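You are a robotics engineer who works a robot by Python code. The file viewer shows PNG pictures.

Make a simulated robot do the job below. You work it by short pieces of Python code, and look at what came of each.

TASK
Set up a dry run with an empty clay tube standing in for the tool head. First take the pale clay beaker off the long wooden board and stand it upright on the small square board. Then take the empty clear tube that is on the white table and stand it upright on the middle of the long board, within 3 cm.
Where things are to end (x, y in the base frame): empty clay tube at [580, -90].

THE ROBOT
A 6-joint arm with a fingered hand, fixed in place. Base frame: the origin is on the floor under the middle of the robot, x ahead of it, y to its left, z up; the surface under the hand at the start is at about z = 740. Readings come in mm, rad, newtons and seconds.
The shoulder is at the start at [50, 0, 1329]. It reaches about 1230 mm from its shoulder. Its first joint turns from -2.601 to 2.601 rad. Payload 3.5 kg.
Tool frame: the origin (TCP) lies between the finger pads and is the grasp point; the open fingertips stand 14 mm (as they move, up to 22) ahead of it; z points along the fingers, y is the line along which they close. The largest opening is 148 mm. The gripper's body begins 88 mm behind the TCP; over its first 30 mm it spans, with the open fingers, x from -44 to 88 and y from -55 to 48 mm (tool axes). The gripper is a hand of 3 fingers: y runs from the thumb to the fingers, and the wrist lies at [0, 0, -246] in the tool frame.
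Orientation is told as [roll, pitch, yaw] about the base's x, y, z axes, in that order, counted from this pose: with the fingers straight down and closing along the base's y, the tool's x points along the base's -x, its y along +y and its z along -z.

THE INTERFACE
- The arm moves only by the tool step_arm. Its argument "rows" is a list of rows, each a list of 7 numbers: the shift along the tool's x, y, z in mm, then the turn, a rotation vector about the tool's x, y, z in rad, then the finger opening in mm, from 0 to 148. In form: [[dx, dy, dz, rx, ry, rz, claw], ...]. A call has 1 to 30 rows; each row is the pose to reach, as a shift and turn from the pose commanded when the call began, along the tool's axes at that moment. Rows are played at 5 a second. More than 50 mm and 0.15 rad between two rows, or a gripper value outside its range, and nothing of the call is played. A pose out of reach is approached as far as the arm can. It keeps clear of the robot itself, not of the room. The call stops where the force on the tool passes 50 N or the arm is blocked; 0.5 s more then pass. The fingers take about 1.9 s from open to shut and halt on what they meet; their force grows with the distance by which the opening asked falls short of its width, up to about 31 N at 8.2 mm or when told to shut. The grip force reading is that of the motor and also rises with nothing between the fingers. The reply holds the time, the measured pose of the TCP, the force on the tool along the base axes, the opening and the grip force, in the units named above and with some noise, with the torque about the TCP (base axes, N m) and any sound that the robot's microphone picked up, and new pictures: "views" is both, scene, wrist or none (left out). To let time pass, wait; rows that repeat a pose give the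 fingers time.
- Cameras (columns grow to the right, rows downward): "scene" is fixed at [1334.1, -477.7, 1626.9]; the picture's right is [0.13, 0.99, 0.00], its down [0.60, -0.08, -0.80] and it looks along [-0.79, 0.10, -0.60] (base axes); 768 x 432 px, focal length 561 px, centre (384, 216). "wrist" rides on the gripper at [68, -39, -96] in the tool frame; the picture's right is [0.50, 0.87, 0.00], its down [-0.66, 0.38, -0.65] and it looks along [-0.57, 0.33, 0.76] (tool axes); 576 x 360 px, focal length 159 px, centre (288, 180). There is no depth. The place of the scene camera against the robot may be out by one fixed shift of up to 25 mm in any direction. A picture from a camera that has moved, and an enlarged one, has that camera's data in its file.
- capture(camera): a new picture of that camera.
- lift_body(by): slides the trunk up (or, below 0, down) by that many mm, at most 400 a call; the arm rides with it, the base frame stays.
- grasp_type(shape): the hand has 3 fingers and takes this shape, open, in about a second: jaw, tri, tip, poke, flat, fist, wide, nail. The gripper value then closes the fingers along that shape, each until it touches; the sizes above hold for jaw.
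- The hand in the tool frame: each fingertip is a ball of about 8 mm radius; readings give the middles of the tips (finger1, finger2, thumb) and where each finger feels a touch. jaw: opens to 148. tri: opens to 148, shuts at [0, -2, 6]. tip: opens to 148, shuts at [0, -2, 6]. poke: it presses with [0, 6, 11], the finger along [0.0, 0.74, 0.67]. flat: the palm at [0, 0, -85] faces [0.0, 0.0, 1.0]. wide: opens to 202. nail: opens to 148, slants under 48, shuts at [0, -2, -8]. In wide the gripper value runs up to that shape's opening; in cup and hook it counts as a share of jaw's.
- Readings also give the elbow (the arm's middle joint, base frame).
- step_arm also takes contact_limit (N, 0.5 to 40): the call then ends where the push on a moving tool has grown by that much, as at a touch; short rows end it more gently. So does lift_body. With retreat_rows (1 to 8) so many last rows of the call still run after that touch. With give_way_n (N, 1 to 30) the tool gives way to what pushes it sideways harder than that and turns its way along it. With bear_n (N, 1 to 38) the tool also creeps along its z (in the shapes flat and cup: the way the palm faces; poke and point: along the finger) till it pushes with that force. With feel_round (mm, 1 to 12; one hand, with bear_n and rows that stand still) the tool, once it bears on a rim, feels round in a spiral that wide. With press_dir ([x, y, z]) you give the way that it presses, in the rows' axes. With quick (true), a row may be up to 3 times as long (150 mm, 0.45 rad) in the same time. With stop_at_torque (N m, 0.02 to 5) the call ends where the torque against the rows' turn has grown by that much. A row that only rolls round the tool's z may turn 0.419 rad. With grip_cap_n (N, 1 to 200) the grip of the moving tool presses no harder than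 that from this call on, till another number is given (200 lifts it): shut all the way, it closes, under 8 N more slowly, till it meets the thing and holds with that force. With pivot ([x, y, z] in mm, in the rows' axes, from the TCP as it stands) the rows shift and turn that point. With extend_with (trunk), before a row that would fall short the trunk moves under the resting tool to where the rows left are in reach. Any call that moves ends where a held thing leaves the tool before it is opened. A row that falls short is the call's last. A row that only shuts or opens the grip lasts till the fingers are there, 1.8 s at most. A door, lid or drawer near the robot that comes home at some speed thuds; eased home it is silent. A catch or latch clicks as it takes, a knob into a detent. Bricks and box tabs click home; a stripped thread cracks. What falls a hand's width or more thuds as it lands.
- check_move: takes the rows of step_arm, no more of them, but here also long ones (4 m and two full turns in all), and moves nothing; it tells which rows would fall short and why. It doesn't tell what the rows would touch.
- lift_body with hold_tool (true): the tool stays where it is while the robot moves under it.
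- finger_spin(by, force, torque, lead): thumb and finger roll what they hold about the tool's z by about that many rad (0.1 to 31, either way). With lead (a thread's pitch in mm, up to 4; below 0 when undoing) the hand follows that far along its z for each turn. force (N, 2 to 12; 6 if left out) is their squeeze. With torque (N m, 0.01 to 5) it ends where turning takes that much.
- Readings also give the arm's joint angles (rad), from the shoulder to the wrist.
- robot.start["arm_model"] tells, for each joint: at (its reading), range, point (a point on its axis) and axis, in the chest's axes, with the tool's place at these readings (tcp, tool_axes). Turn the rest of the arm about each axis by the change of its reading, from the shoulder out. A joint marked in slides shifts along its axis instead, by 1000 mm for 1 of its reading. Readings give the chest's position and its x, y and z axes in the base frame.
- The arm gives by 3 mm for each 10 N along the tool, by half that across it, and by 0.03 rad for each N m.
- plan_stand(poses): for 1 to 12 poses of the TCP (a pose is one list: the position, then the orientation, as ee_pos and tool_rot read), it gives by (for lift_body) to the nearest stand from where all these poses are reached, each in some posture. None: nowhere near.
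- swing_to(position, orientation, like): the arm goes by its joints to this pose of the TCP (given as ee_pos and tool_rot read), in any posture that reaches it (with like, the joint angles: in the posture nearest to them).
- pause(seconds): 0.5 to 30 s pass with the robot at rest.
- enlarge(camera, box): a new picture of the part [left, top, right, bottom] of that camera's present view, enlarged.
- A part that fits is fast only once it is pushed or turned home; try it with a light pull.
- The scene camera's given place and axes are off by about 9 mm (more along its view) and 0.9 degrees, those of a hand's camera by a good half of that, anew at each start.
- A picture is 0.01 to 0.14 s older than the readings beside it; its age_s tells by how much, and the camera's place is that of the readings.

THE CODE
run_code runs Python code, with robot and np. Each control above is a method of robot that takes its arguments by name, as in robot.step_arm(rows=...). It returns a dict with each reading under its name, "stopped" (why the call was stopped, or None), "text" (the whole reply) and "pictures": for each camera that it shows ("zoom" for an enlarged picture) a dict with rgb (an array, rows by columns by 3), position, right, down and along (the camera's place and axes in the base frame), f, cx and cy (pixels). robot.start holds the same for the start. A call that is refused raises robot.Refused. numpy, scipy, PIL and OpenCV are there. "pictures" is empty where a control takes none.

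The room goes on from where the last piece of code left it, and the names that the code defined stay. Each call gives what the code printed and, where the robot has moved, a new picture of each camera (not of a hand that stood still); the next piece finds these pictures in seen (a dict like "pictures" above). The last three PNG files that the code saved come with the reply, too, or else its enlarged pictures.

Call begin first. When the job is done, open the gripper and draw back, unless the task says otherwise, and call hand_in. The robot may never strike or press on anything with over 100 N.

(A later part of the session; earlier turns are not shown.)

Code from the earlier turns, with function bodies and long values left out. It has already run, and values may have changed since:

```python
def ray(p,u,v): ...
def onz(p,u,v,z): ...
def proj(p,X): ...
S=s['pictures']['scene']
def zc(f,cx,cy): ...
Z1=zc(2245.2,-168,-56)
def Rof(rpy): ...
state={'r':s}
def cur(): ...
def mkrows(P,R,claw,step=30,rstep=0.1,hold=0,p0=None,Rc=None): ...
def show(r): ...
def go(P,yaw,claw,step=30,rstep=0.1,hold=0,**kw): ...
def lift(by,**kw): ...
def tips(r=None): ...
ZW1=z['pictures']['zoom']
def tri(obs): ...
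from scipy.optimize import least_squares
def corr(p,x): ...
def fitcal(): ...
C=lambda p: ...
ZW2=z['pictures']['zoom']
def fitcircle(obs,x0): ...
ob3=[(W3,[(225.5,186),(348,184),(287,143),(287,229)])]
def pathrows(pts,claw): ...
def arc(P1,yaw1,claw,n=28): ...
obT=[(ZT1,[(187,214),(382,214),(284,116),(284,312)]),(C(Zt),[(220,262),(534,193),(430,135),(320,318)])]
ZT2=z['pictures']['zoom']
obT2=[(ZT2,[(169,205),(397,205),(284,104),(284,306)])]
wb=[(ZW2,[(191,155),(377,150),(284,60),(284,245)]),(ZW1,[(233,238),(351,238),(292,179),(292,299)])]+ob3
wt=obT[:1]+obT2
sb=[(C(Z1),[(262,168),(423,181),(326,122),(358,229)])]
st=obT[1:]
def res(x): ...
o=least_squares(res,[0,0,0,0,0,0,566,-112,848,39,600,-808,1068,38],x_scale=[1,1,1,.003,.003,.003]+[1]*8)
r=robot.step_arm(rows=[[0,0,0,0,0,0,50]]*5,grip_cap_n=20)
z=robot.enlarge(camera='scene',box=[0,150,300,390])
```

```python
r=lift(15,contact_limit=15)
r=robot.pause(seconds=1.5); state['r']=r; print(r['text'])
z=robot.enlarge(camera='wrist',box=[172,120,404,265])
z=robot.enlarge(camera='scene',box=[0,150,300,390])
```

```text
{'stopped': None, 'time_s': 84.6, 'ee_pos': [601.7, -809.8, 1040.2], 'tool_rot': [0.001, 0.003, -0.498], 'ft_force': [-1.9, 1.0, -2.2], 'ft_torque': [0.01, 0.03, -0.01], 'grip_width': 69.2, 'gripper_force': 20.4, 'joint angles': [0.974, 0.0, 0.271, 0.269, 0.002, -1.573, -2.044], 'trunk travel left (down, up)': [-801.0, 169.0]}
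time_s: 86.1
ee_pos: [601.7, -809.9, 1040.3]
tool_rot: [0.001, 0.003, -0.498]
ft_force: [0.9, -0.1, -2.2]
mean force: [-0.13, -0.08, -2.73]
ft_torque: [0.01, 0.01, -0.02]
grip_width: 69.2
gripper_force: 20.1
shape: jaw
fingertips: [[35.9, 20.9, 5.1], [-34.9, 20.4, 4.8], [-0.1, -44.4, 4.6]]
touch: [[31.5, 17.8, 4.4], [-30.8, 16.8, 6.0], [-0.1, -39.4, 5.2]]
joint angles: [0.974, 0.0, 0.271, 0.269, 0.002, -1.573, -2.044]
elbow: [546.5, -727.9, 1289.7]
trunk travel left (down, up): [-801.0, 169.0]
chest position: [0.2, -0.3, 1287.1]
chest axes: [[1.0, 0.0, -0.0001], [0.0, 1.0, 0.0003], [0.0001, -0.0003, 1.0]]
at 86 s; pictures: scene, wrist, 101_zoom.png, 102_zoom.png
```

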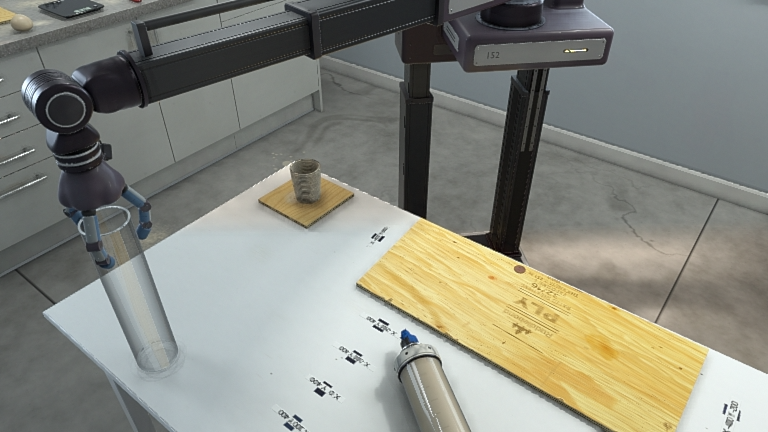

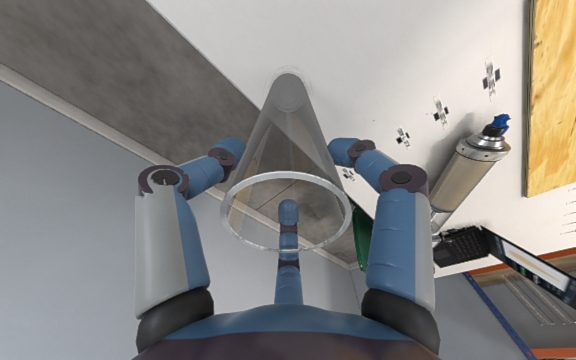

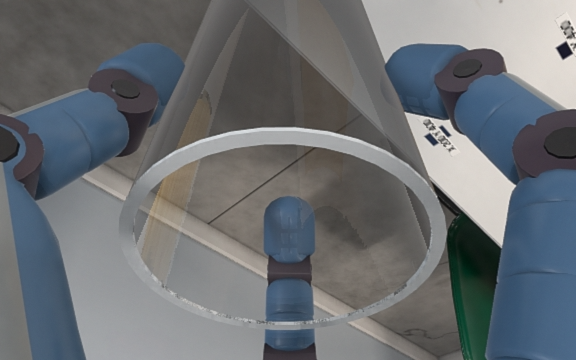

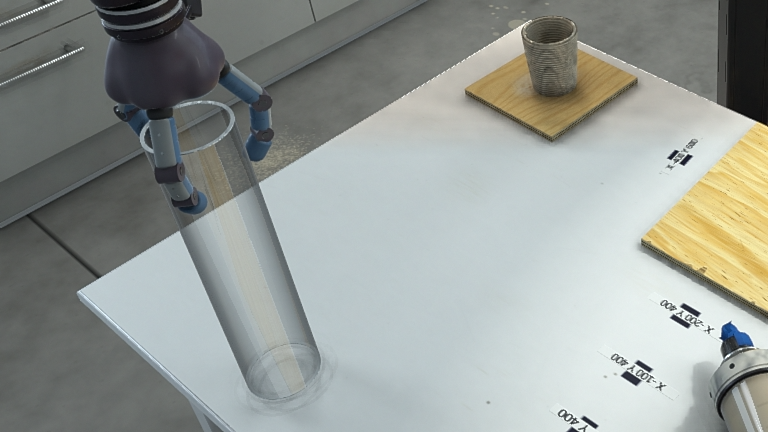

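```python
r=lift(145)
def line(P1,yaw1,claw,n=28):
    p0,_=cur(); y0=state['r']['tool_rot'][2]; pts=[]
    for i in range(1,n+1):
        t=i/n; t=0.3*t+0.7*(0.5-0.5*np.cos(np.pi*t))
        pts.append(([p0[0]+(P1[0]-p0[0])*t,p0[1]+(P1[1]-p0[1])*t,p0[2]],y0+(yaw1-y0)*t))
    return pathrows(pts,claw)
for tgt in ([560,-470],[580,-90]):
    rows=line(tgt,-0.5,50); c=robot.check_move(rows=rows)
    if 'every row' not in c['text']: print(c['text']); break
    r=robot.step_arm(rows=rows+[rows[-1]]*2); state['r']=r; show(r)
    if r['stopped']: break
z=robot.enlarge(camera='scene',box=[340,60,730,432])
```

```text
{'stopped': None, 'time_s': 88.3, 'ee_pos': [602.0, -809.2, 1184.3], 'tool_rot': [0.001, 0.003, -0.498], 'ft_force': [0.4, 0.2, -2.3], 'ft_torque': [0.0, 0.02, 0.0], 'grip_width': 69.1, 'gripper_force': 20.2, 'joint angles': [0.974, 0.0, 0.271, 0.269, 0.002, -1.573, -2.044], 'trunk travel left (down, up)': [-946.0, 24.0]}
{'stopped': None, 'time_s': 94.5, 'ee_pos': [562.8, -470.6, 1185.2], 'tool_rot': [-0.004, -0.01, -0.5], 'ft_force': [-0.5, 0.1, -2.2], 'ft_torque': [-0.01, -0.04, 0.01], 'grip_width': 68.5, 'gripper_force': 19.9, 'joint angles': [0.744, 0.0, 0.127, 0.126, 0.0, -1.56, -1.813], 'trunk travel left (down, up)': [-946.0, 24.0]}
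{'stopped': None, 'time_s': 100.9, 'ee_pos': [580.1, -89.1, 1185.8], 'tool_rot': [0.002, 0.001, -0.507], 'ft_force': [0.7, -0.4, -2.5], 'ft_torque': [-0.02, 0.03, -0.03], 'grip_width': 68.5, 'gripper_force': 20.2, 'joint angles': [0.168, 0.0, 0.051, 0.047, 0.003, -1.571, -1.23], 'trunk travel left (down, up)': [-946.0, 24.0]}
at 101 s; pictures: scene, wrist, 109_zoom.png
```

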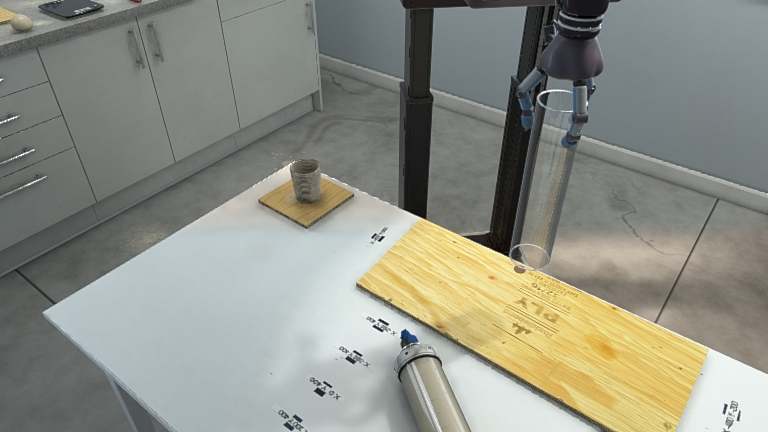

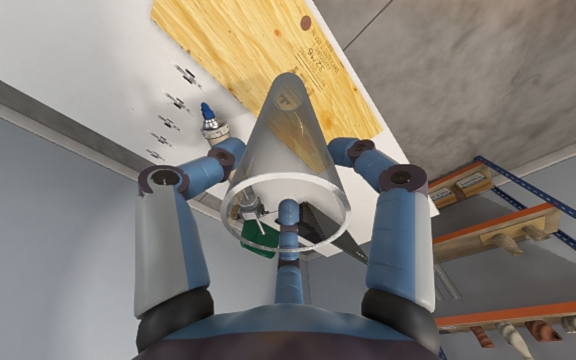

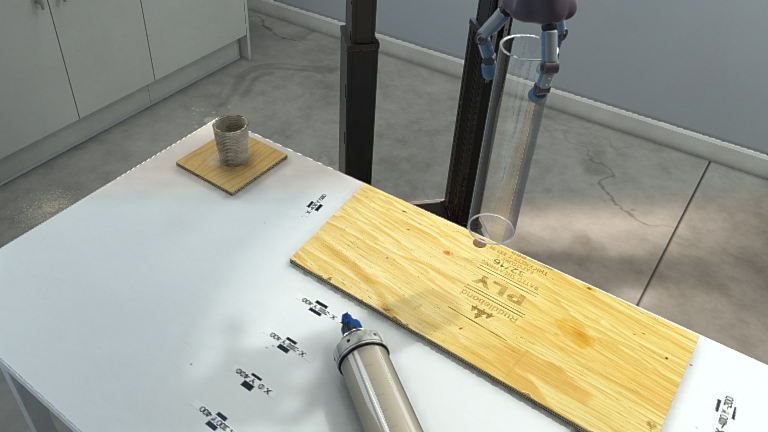

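```python
r=lift(-133)
a=onz(C(S),357,283,752); b=onz(C(S),709,349,752); print('board middle',(a+b)/2)
r=robot.pause(seconds=1.0); state['r']=r; print(r['ee_pos'],r['mean force'])
z=robot.enlarge(camera='scene',box=[450,270,578,342]); Zp=z['pictures']['zoom']
z=robot.enlarge(camera='scene',box=[420,130,660,340]); Zq=z['pictures']['zoom']
```

```text
{'stopped': None, 'time_s': 103.0, 'ee_pos': [580.3, -89.6, 1053.4], 'tool_rot': [0.002, 0.001, -0.507], 'ft_force': [-0.6, -0.5, -2.8], 'ft_torque': [-0.02, -0.01, 0.0], 'grip_width': 68.5, 'gripper_force': 20.2, 'joint angles': [0.168, 0.0, 0.051, 0.049, 0.003, -1.571, -1.23], 'trunk travel left (down, up)': [-813.0, 157.0]}
board middle [589.3 -86.  752. ]
[580.3, -89.6, 1053.3] [0.09, 0.03, -2.69]
at 104 s; pictures: scene, wrist, 113_zoom.png, 114_zoom.png
```

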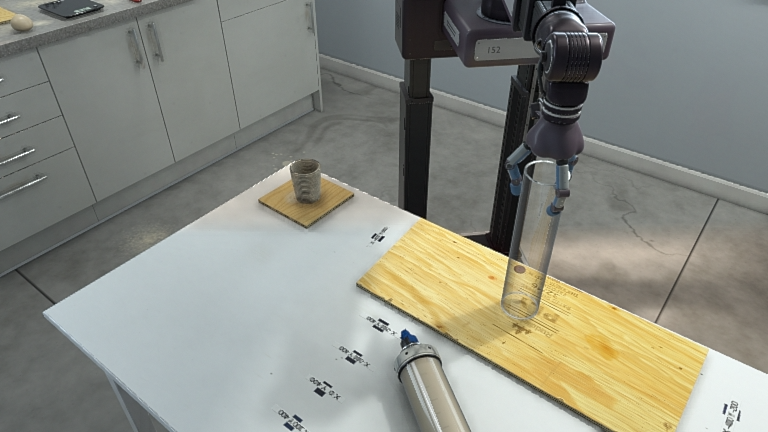

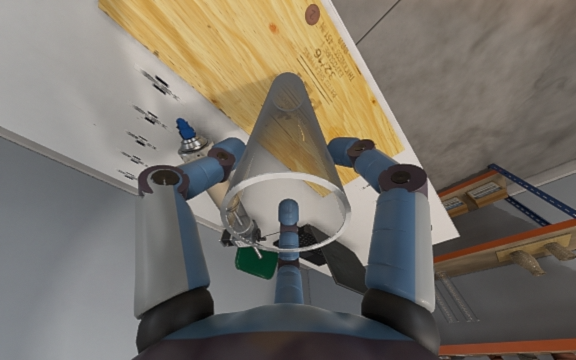

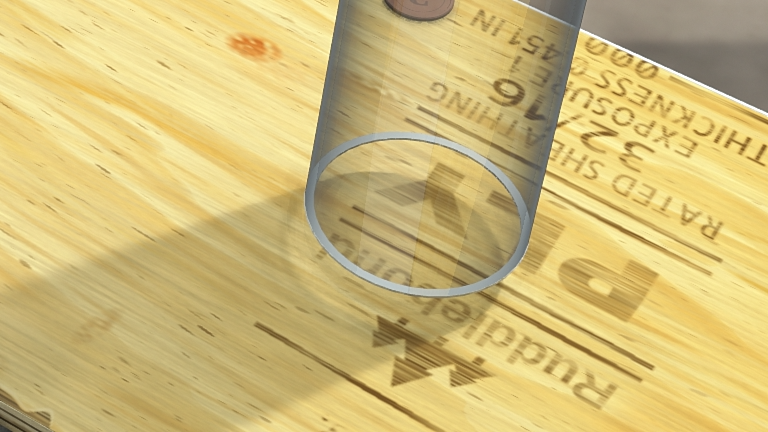

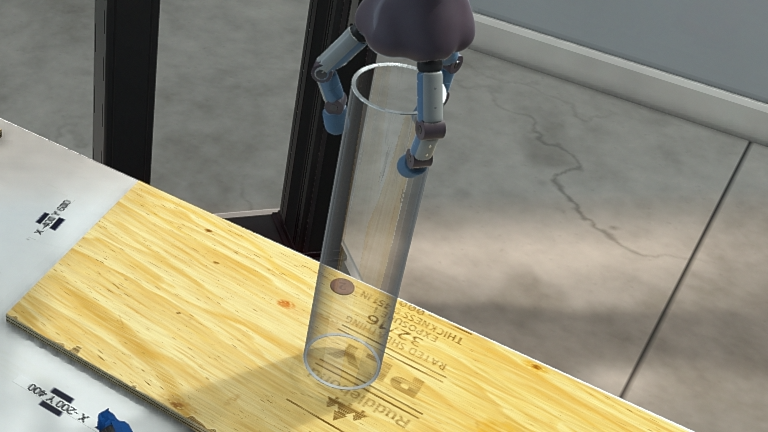

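```python
print('foot',onz(C(Zp),418,214,768),'top',onz(C(Zq),399,88,1096))
r=lift(-10,contact_limit=4)
for i in range(8):
    r=robot.lift_body(by=-2,contact_limit=5)
    p=robot.pause(seconds=0.8); state['r']=p; print(r['stopped'],p['ee_pos'],p['mean force'],p['ft_torque'],p['trunk travel left (down, up)'])
    if r['stopped'] or p['mean force'][2]>-1.0: break
z=robot.enlarge(camera='scene',box=[450,270,578,342]); Zp=z['pictures']['zoom']
z=robot.enlarge(camera='scene',box=[420,130,660,340]); Zq=z['pictures']['zoom']
```

```text
foot [580.6 -90.5 768. ] top [ 583.1  -92.7 1096. ]
{'stopped': None, 'time_s': 105.2, 'ee_pos': [580.0, -89.8, 1043.0], 'tool_rot': [0.002, 0.001, -0.507], 'ft_force': [0.1, 0.1, -2.2], 'ft_torque': [0.0, -0.01, 0.01], 'grip_width': 68.5, 'gripper_force': 20.5, 'joint angles': [0.168, 0.0, 0.049, 0.047, 0.002, -1.571, -1.23], 'trunk travel left (down, up)': [-803.0, 167.0]}
None [580.4, -89.1, 1040.7] [0.13, -0.07, -2.7] [0.02, -0.02, 0.01] [-801.0, 169.0]
None [580.5, -90.3, 1038.5] [0.0, -0.03, -2.41] [-0.05, -0.03, -0.02] [-799.0, 171.0]
None [578.9, -89.6, 1037.9] [-0.52, 0.09, 4.83] [-0.02, -0.02, 0.01] [-797.0, 173.0]
at 110 s; pictures: scene, wrist, 123_zoom.png, 124_zoom.png
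```

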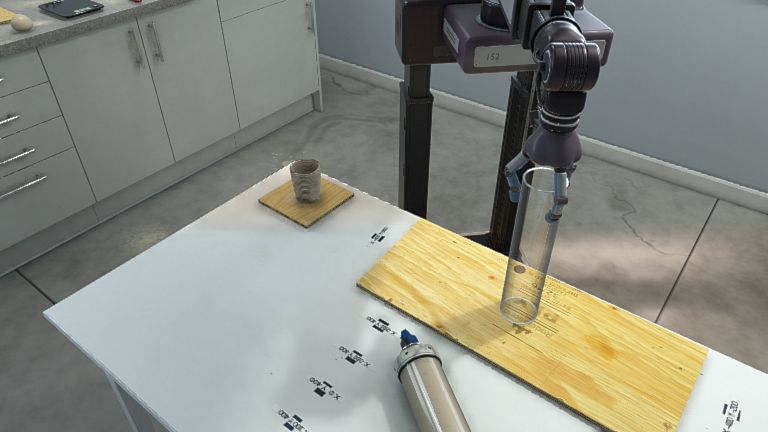

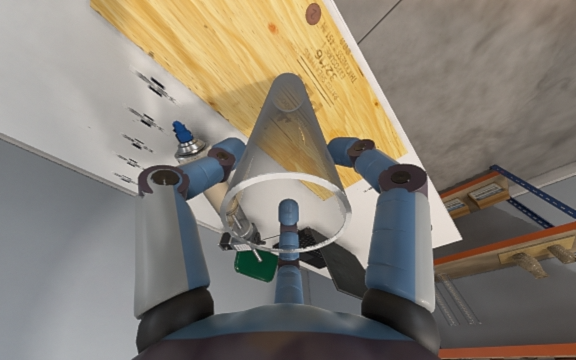

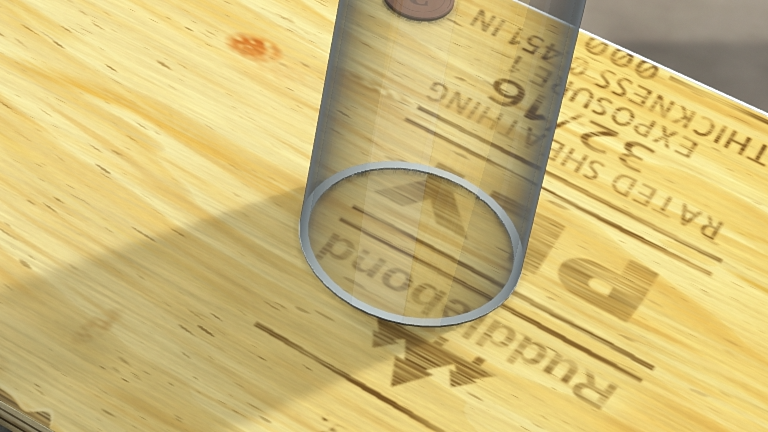

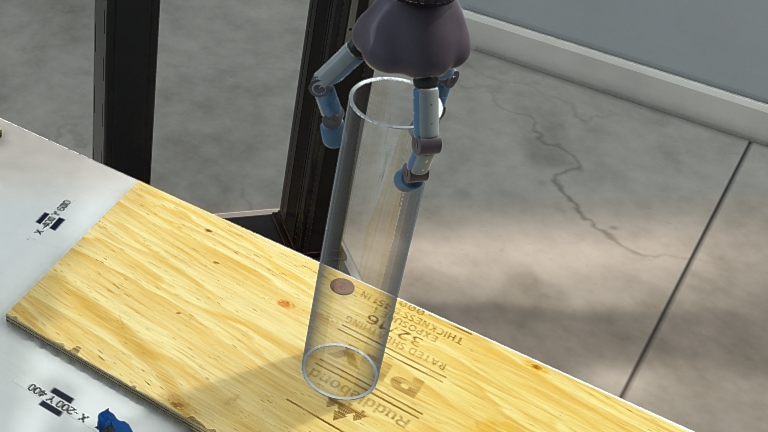

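```python
r=robot.step_arm(rows=[[0,0,0,0,0,0,55]]*4,grip_cap_n=6); print(r['mean force'],r['gripper_force'],r['grip_width'])
r=robot.step_arm(rows=[[0,0,0,0,0,0,w] for w in (66,70,74,78,83,90,100,112,125,130,130)]); state['r']=r; print(r['text'])
z=robot.enlarge(camera='scene',box=[420,130,660,340])
```

```text
[-0.21, -0.17, -1.67] 6.4 69.4
time_s: 120.7
ee_pos: [579.7, -89.8, 1036.6]
tool_rot: [0.002, 0.001, -0.507]
ft_force: [-0.2, -0.3, 0.2]
mean force: [-0.09, 0.03, 0.06]
ft_torque: [-0.01, -0.01, 0.0]
grip_width: 128.4
gripper_force: 0.1
shape: jaw
fingertips: [[63.2, 37.0, 6.2], [-62.4, 35.9, 6.0], [-0.4, -73.5, 6.6]]
joint angles: [0.168, 0.0, 0.049, 0.047, 0.002, -1.573, -1.23]
elbow: [480.4, -75.2, 1278.9]
joints allow a turn about the tool's z of: [4.189, -1.745]
trunk travel left (down, up): [-798.0, 172.0]
chest position: [-1.0, 0.4, 1283.2]
chest axes: [[1.0, 0.0, 0.0], [0.0, 1.0, 0.0], [0.0, 0.0, 1.0]]
at 121 s; pictures: scene, wrist, 128_zoom.png
```

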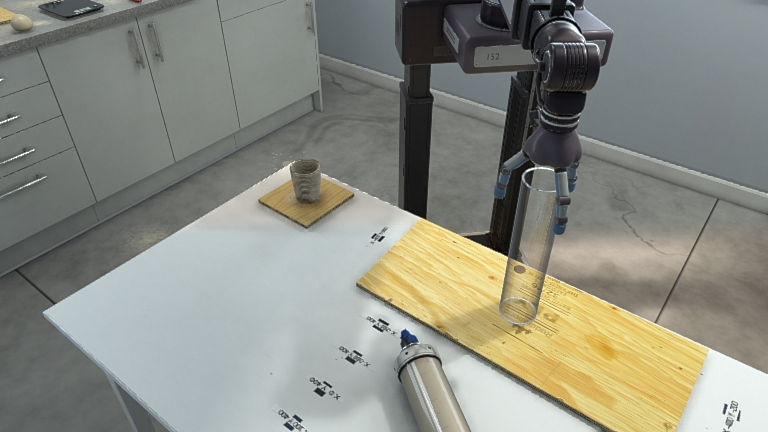

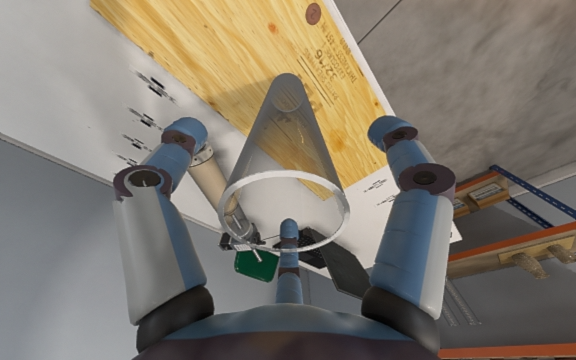

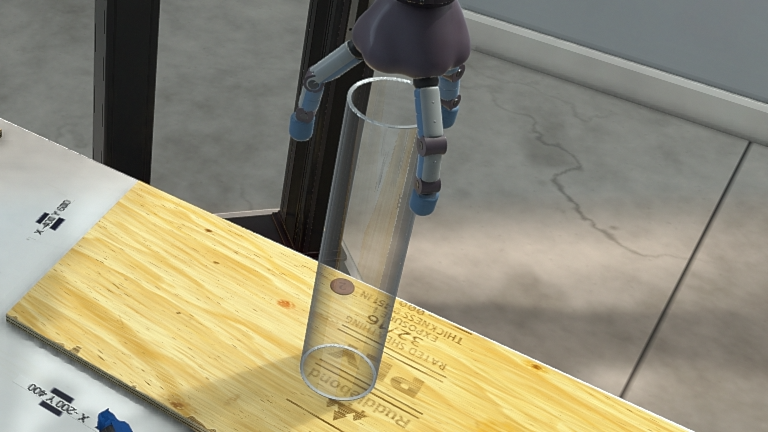

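```python
r=robot.step_arm(rows=[[0,0,0,0,0,0,148]]*3,grip_cap_n=200); state['r']=r
r=lift(70,contact_limit=5)
if not r['stopped']:
    r=lift(90)
    r=go([600,-400,state['r']['ee_pos'][2]],-0.5,148,step=25,hold=2)
    r=robot.pause(seconds=2); state['r']=r
z=robot.enlarge(camera='scene',box=[450,270,578,342]); Zp=z['pictures']['zoom']
z=robot.enlarge(camera='scene',box=[420,130,660,340]); Zq=z['pictures']['zoom']
z=robot.enlarge(camera='scene',box=[240,140,380,235]); Zr=z['pictures']['zoom']
```

```text
{'stopped': None, 'time_s': 126.8, 'ee_pos': [579.1, -88.8, 1107.2], 'tool_rot': [0.002, 0.001, -0.507], 'ft_force': [-0.5, 0.2, -0.9], 'ft_torque': [0.0, 0.0, 0.01], 'grip_width': 147.1, 'gripper_force': 0.1, 'joint angles': [0.168, 0.0, 0.049, 0.047, 0.002, -1.573, -1.23], 'trunk travel left (down, up)': [-868.0, 102.0]}
{'stopped': None, 'time_s': 128.4, 'ee_pos': [579.7, -88.5, 1195.9], 'tool_rot': [0.002, 0.001, -0.507], 'ft_force': [0.3, -0.5, 0.2], 'ft_torque': [0.0, 0.01, 0.02], 'grip_width': 147.1, 'gripper_force': 0.1, 'joint angles': [0.168, 0.0, 0.051, 0.049, 0.002, -1.573, -1.23], 'trunk travel left (down, up)': [-958.0, 12.0]}
{'stopped': None, 'time_s': 131.6, 'ee_pos': [600.8, -400.8, 1196.3], 'tool_rot': [0.003, 0.002, -0.499], 'ft_force': [0.4, -0.1, 0.8], 'ft_torque': [0.02, -0.01, 0.0], 'grip_width': 147.1, 'gripper_force': 0.1, 'joint angles': [0.628, 0.0, 0.122, 0.12, 0.0, -1.573, -1.7], 'trunk travel left (down, up)': [-958.0, 12.0]}
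at 134 s; pictures: scene, wrist, 135_zoom.png, 136_zoom.png, 137_zoom.png
```

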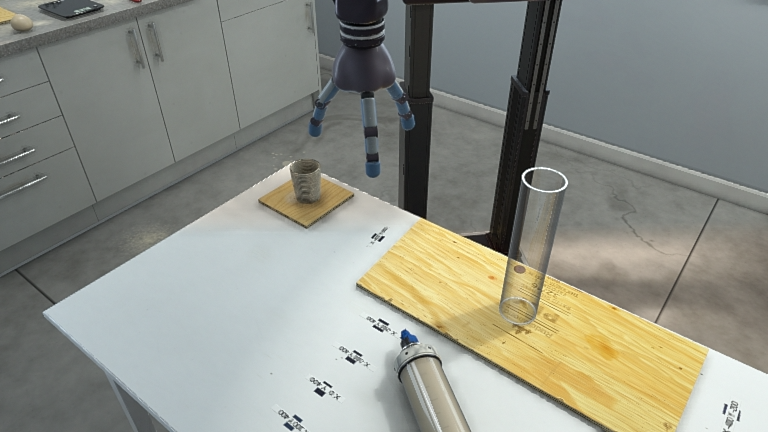

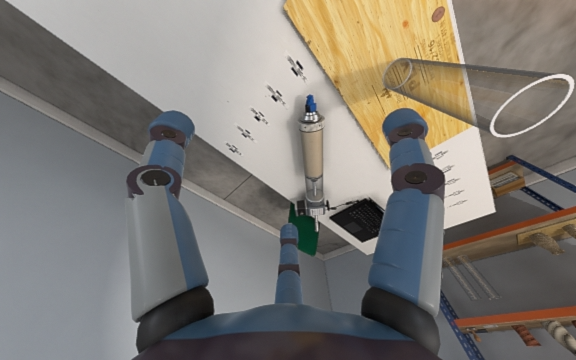

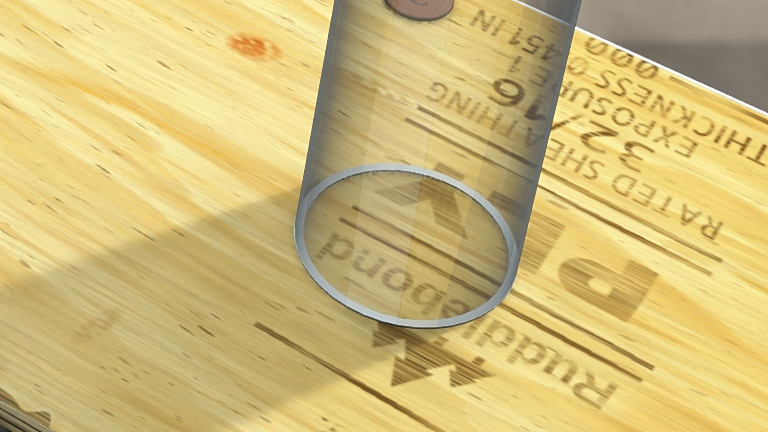

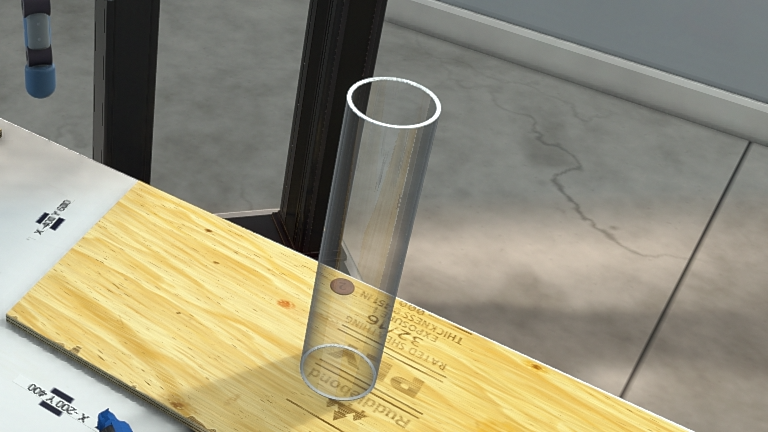

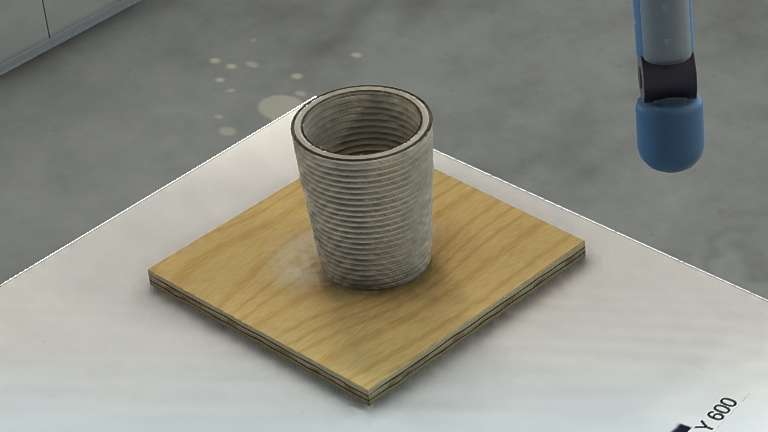

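```python
print('tube foot (scene)',onz(C(Zp),407,246,752),'top',onz(C(Zq),394,102,1081))
print('tube foot (wrist)',onz(seen['wrist'],398,74,752))
print('beaker rim',onz(C(Zr),362.5,123,847),'square board middle',(onz(C(Zr),149,270,752)+onz(C(Zr),586,241,752))/2)
```

```text
tube foot (scene) [580.3 -92.  752. ] top [ 581.3  -93.6 1081. ]
tube foot (wrist) [582.2 -85.3 752. ]
beaker rim [ 119.3 -511.8  847. ] square board middle [ 113.  -516.2  752. ]
at 134 s; pictures: none, as the robot has not moved
```

Request:
hand_in()

```text
Handed in.
```

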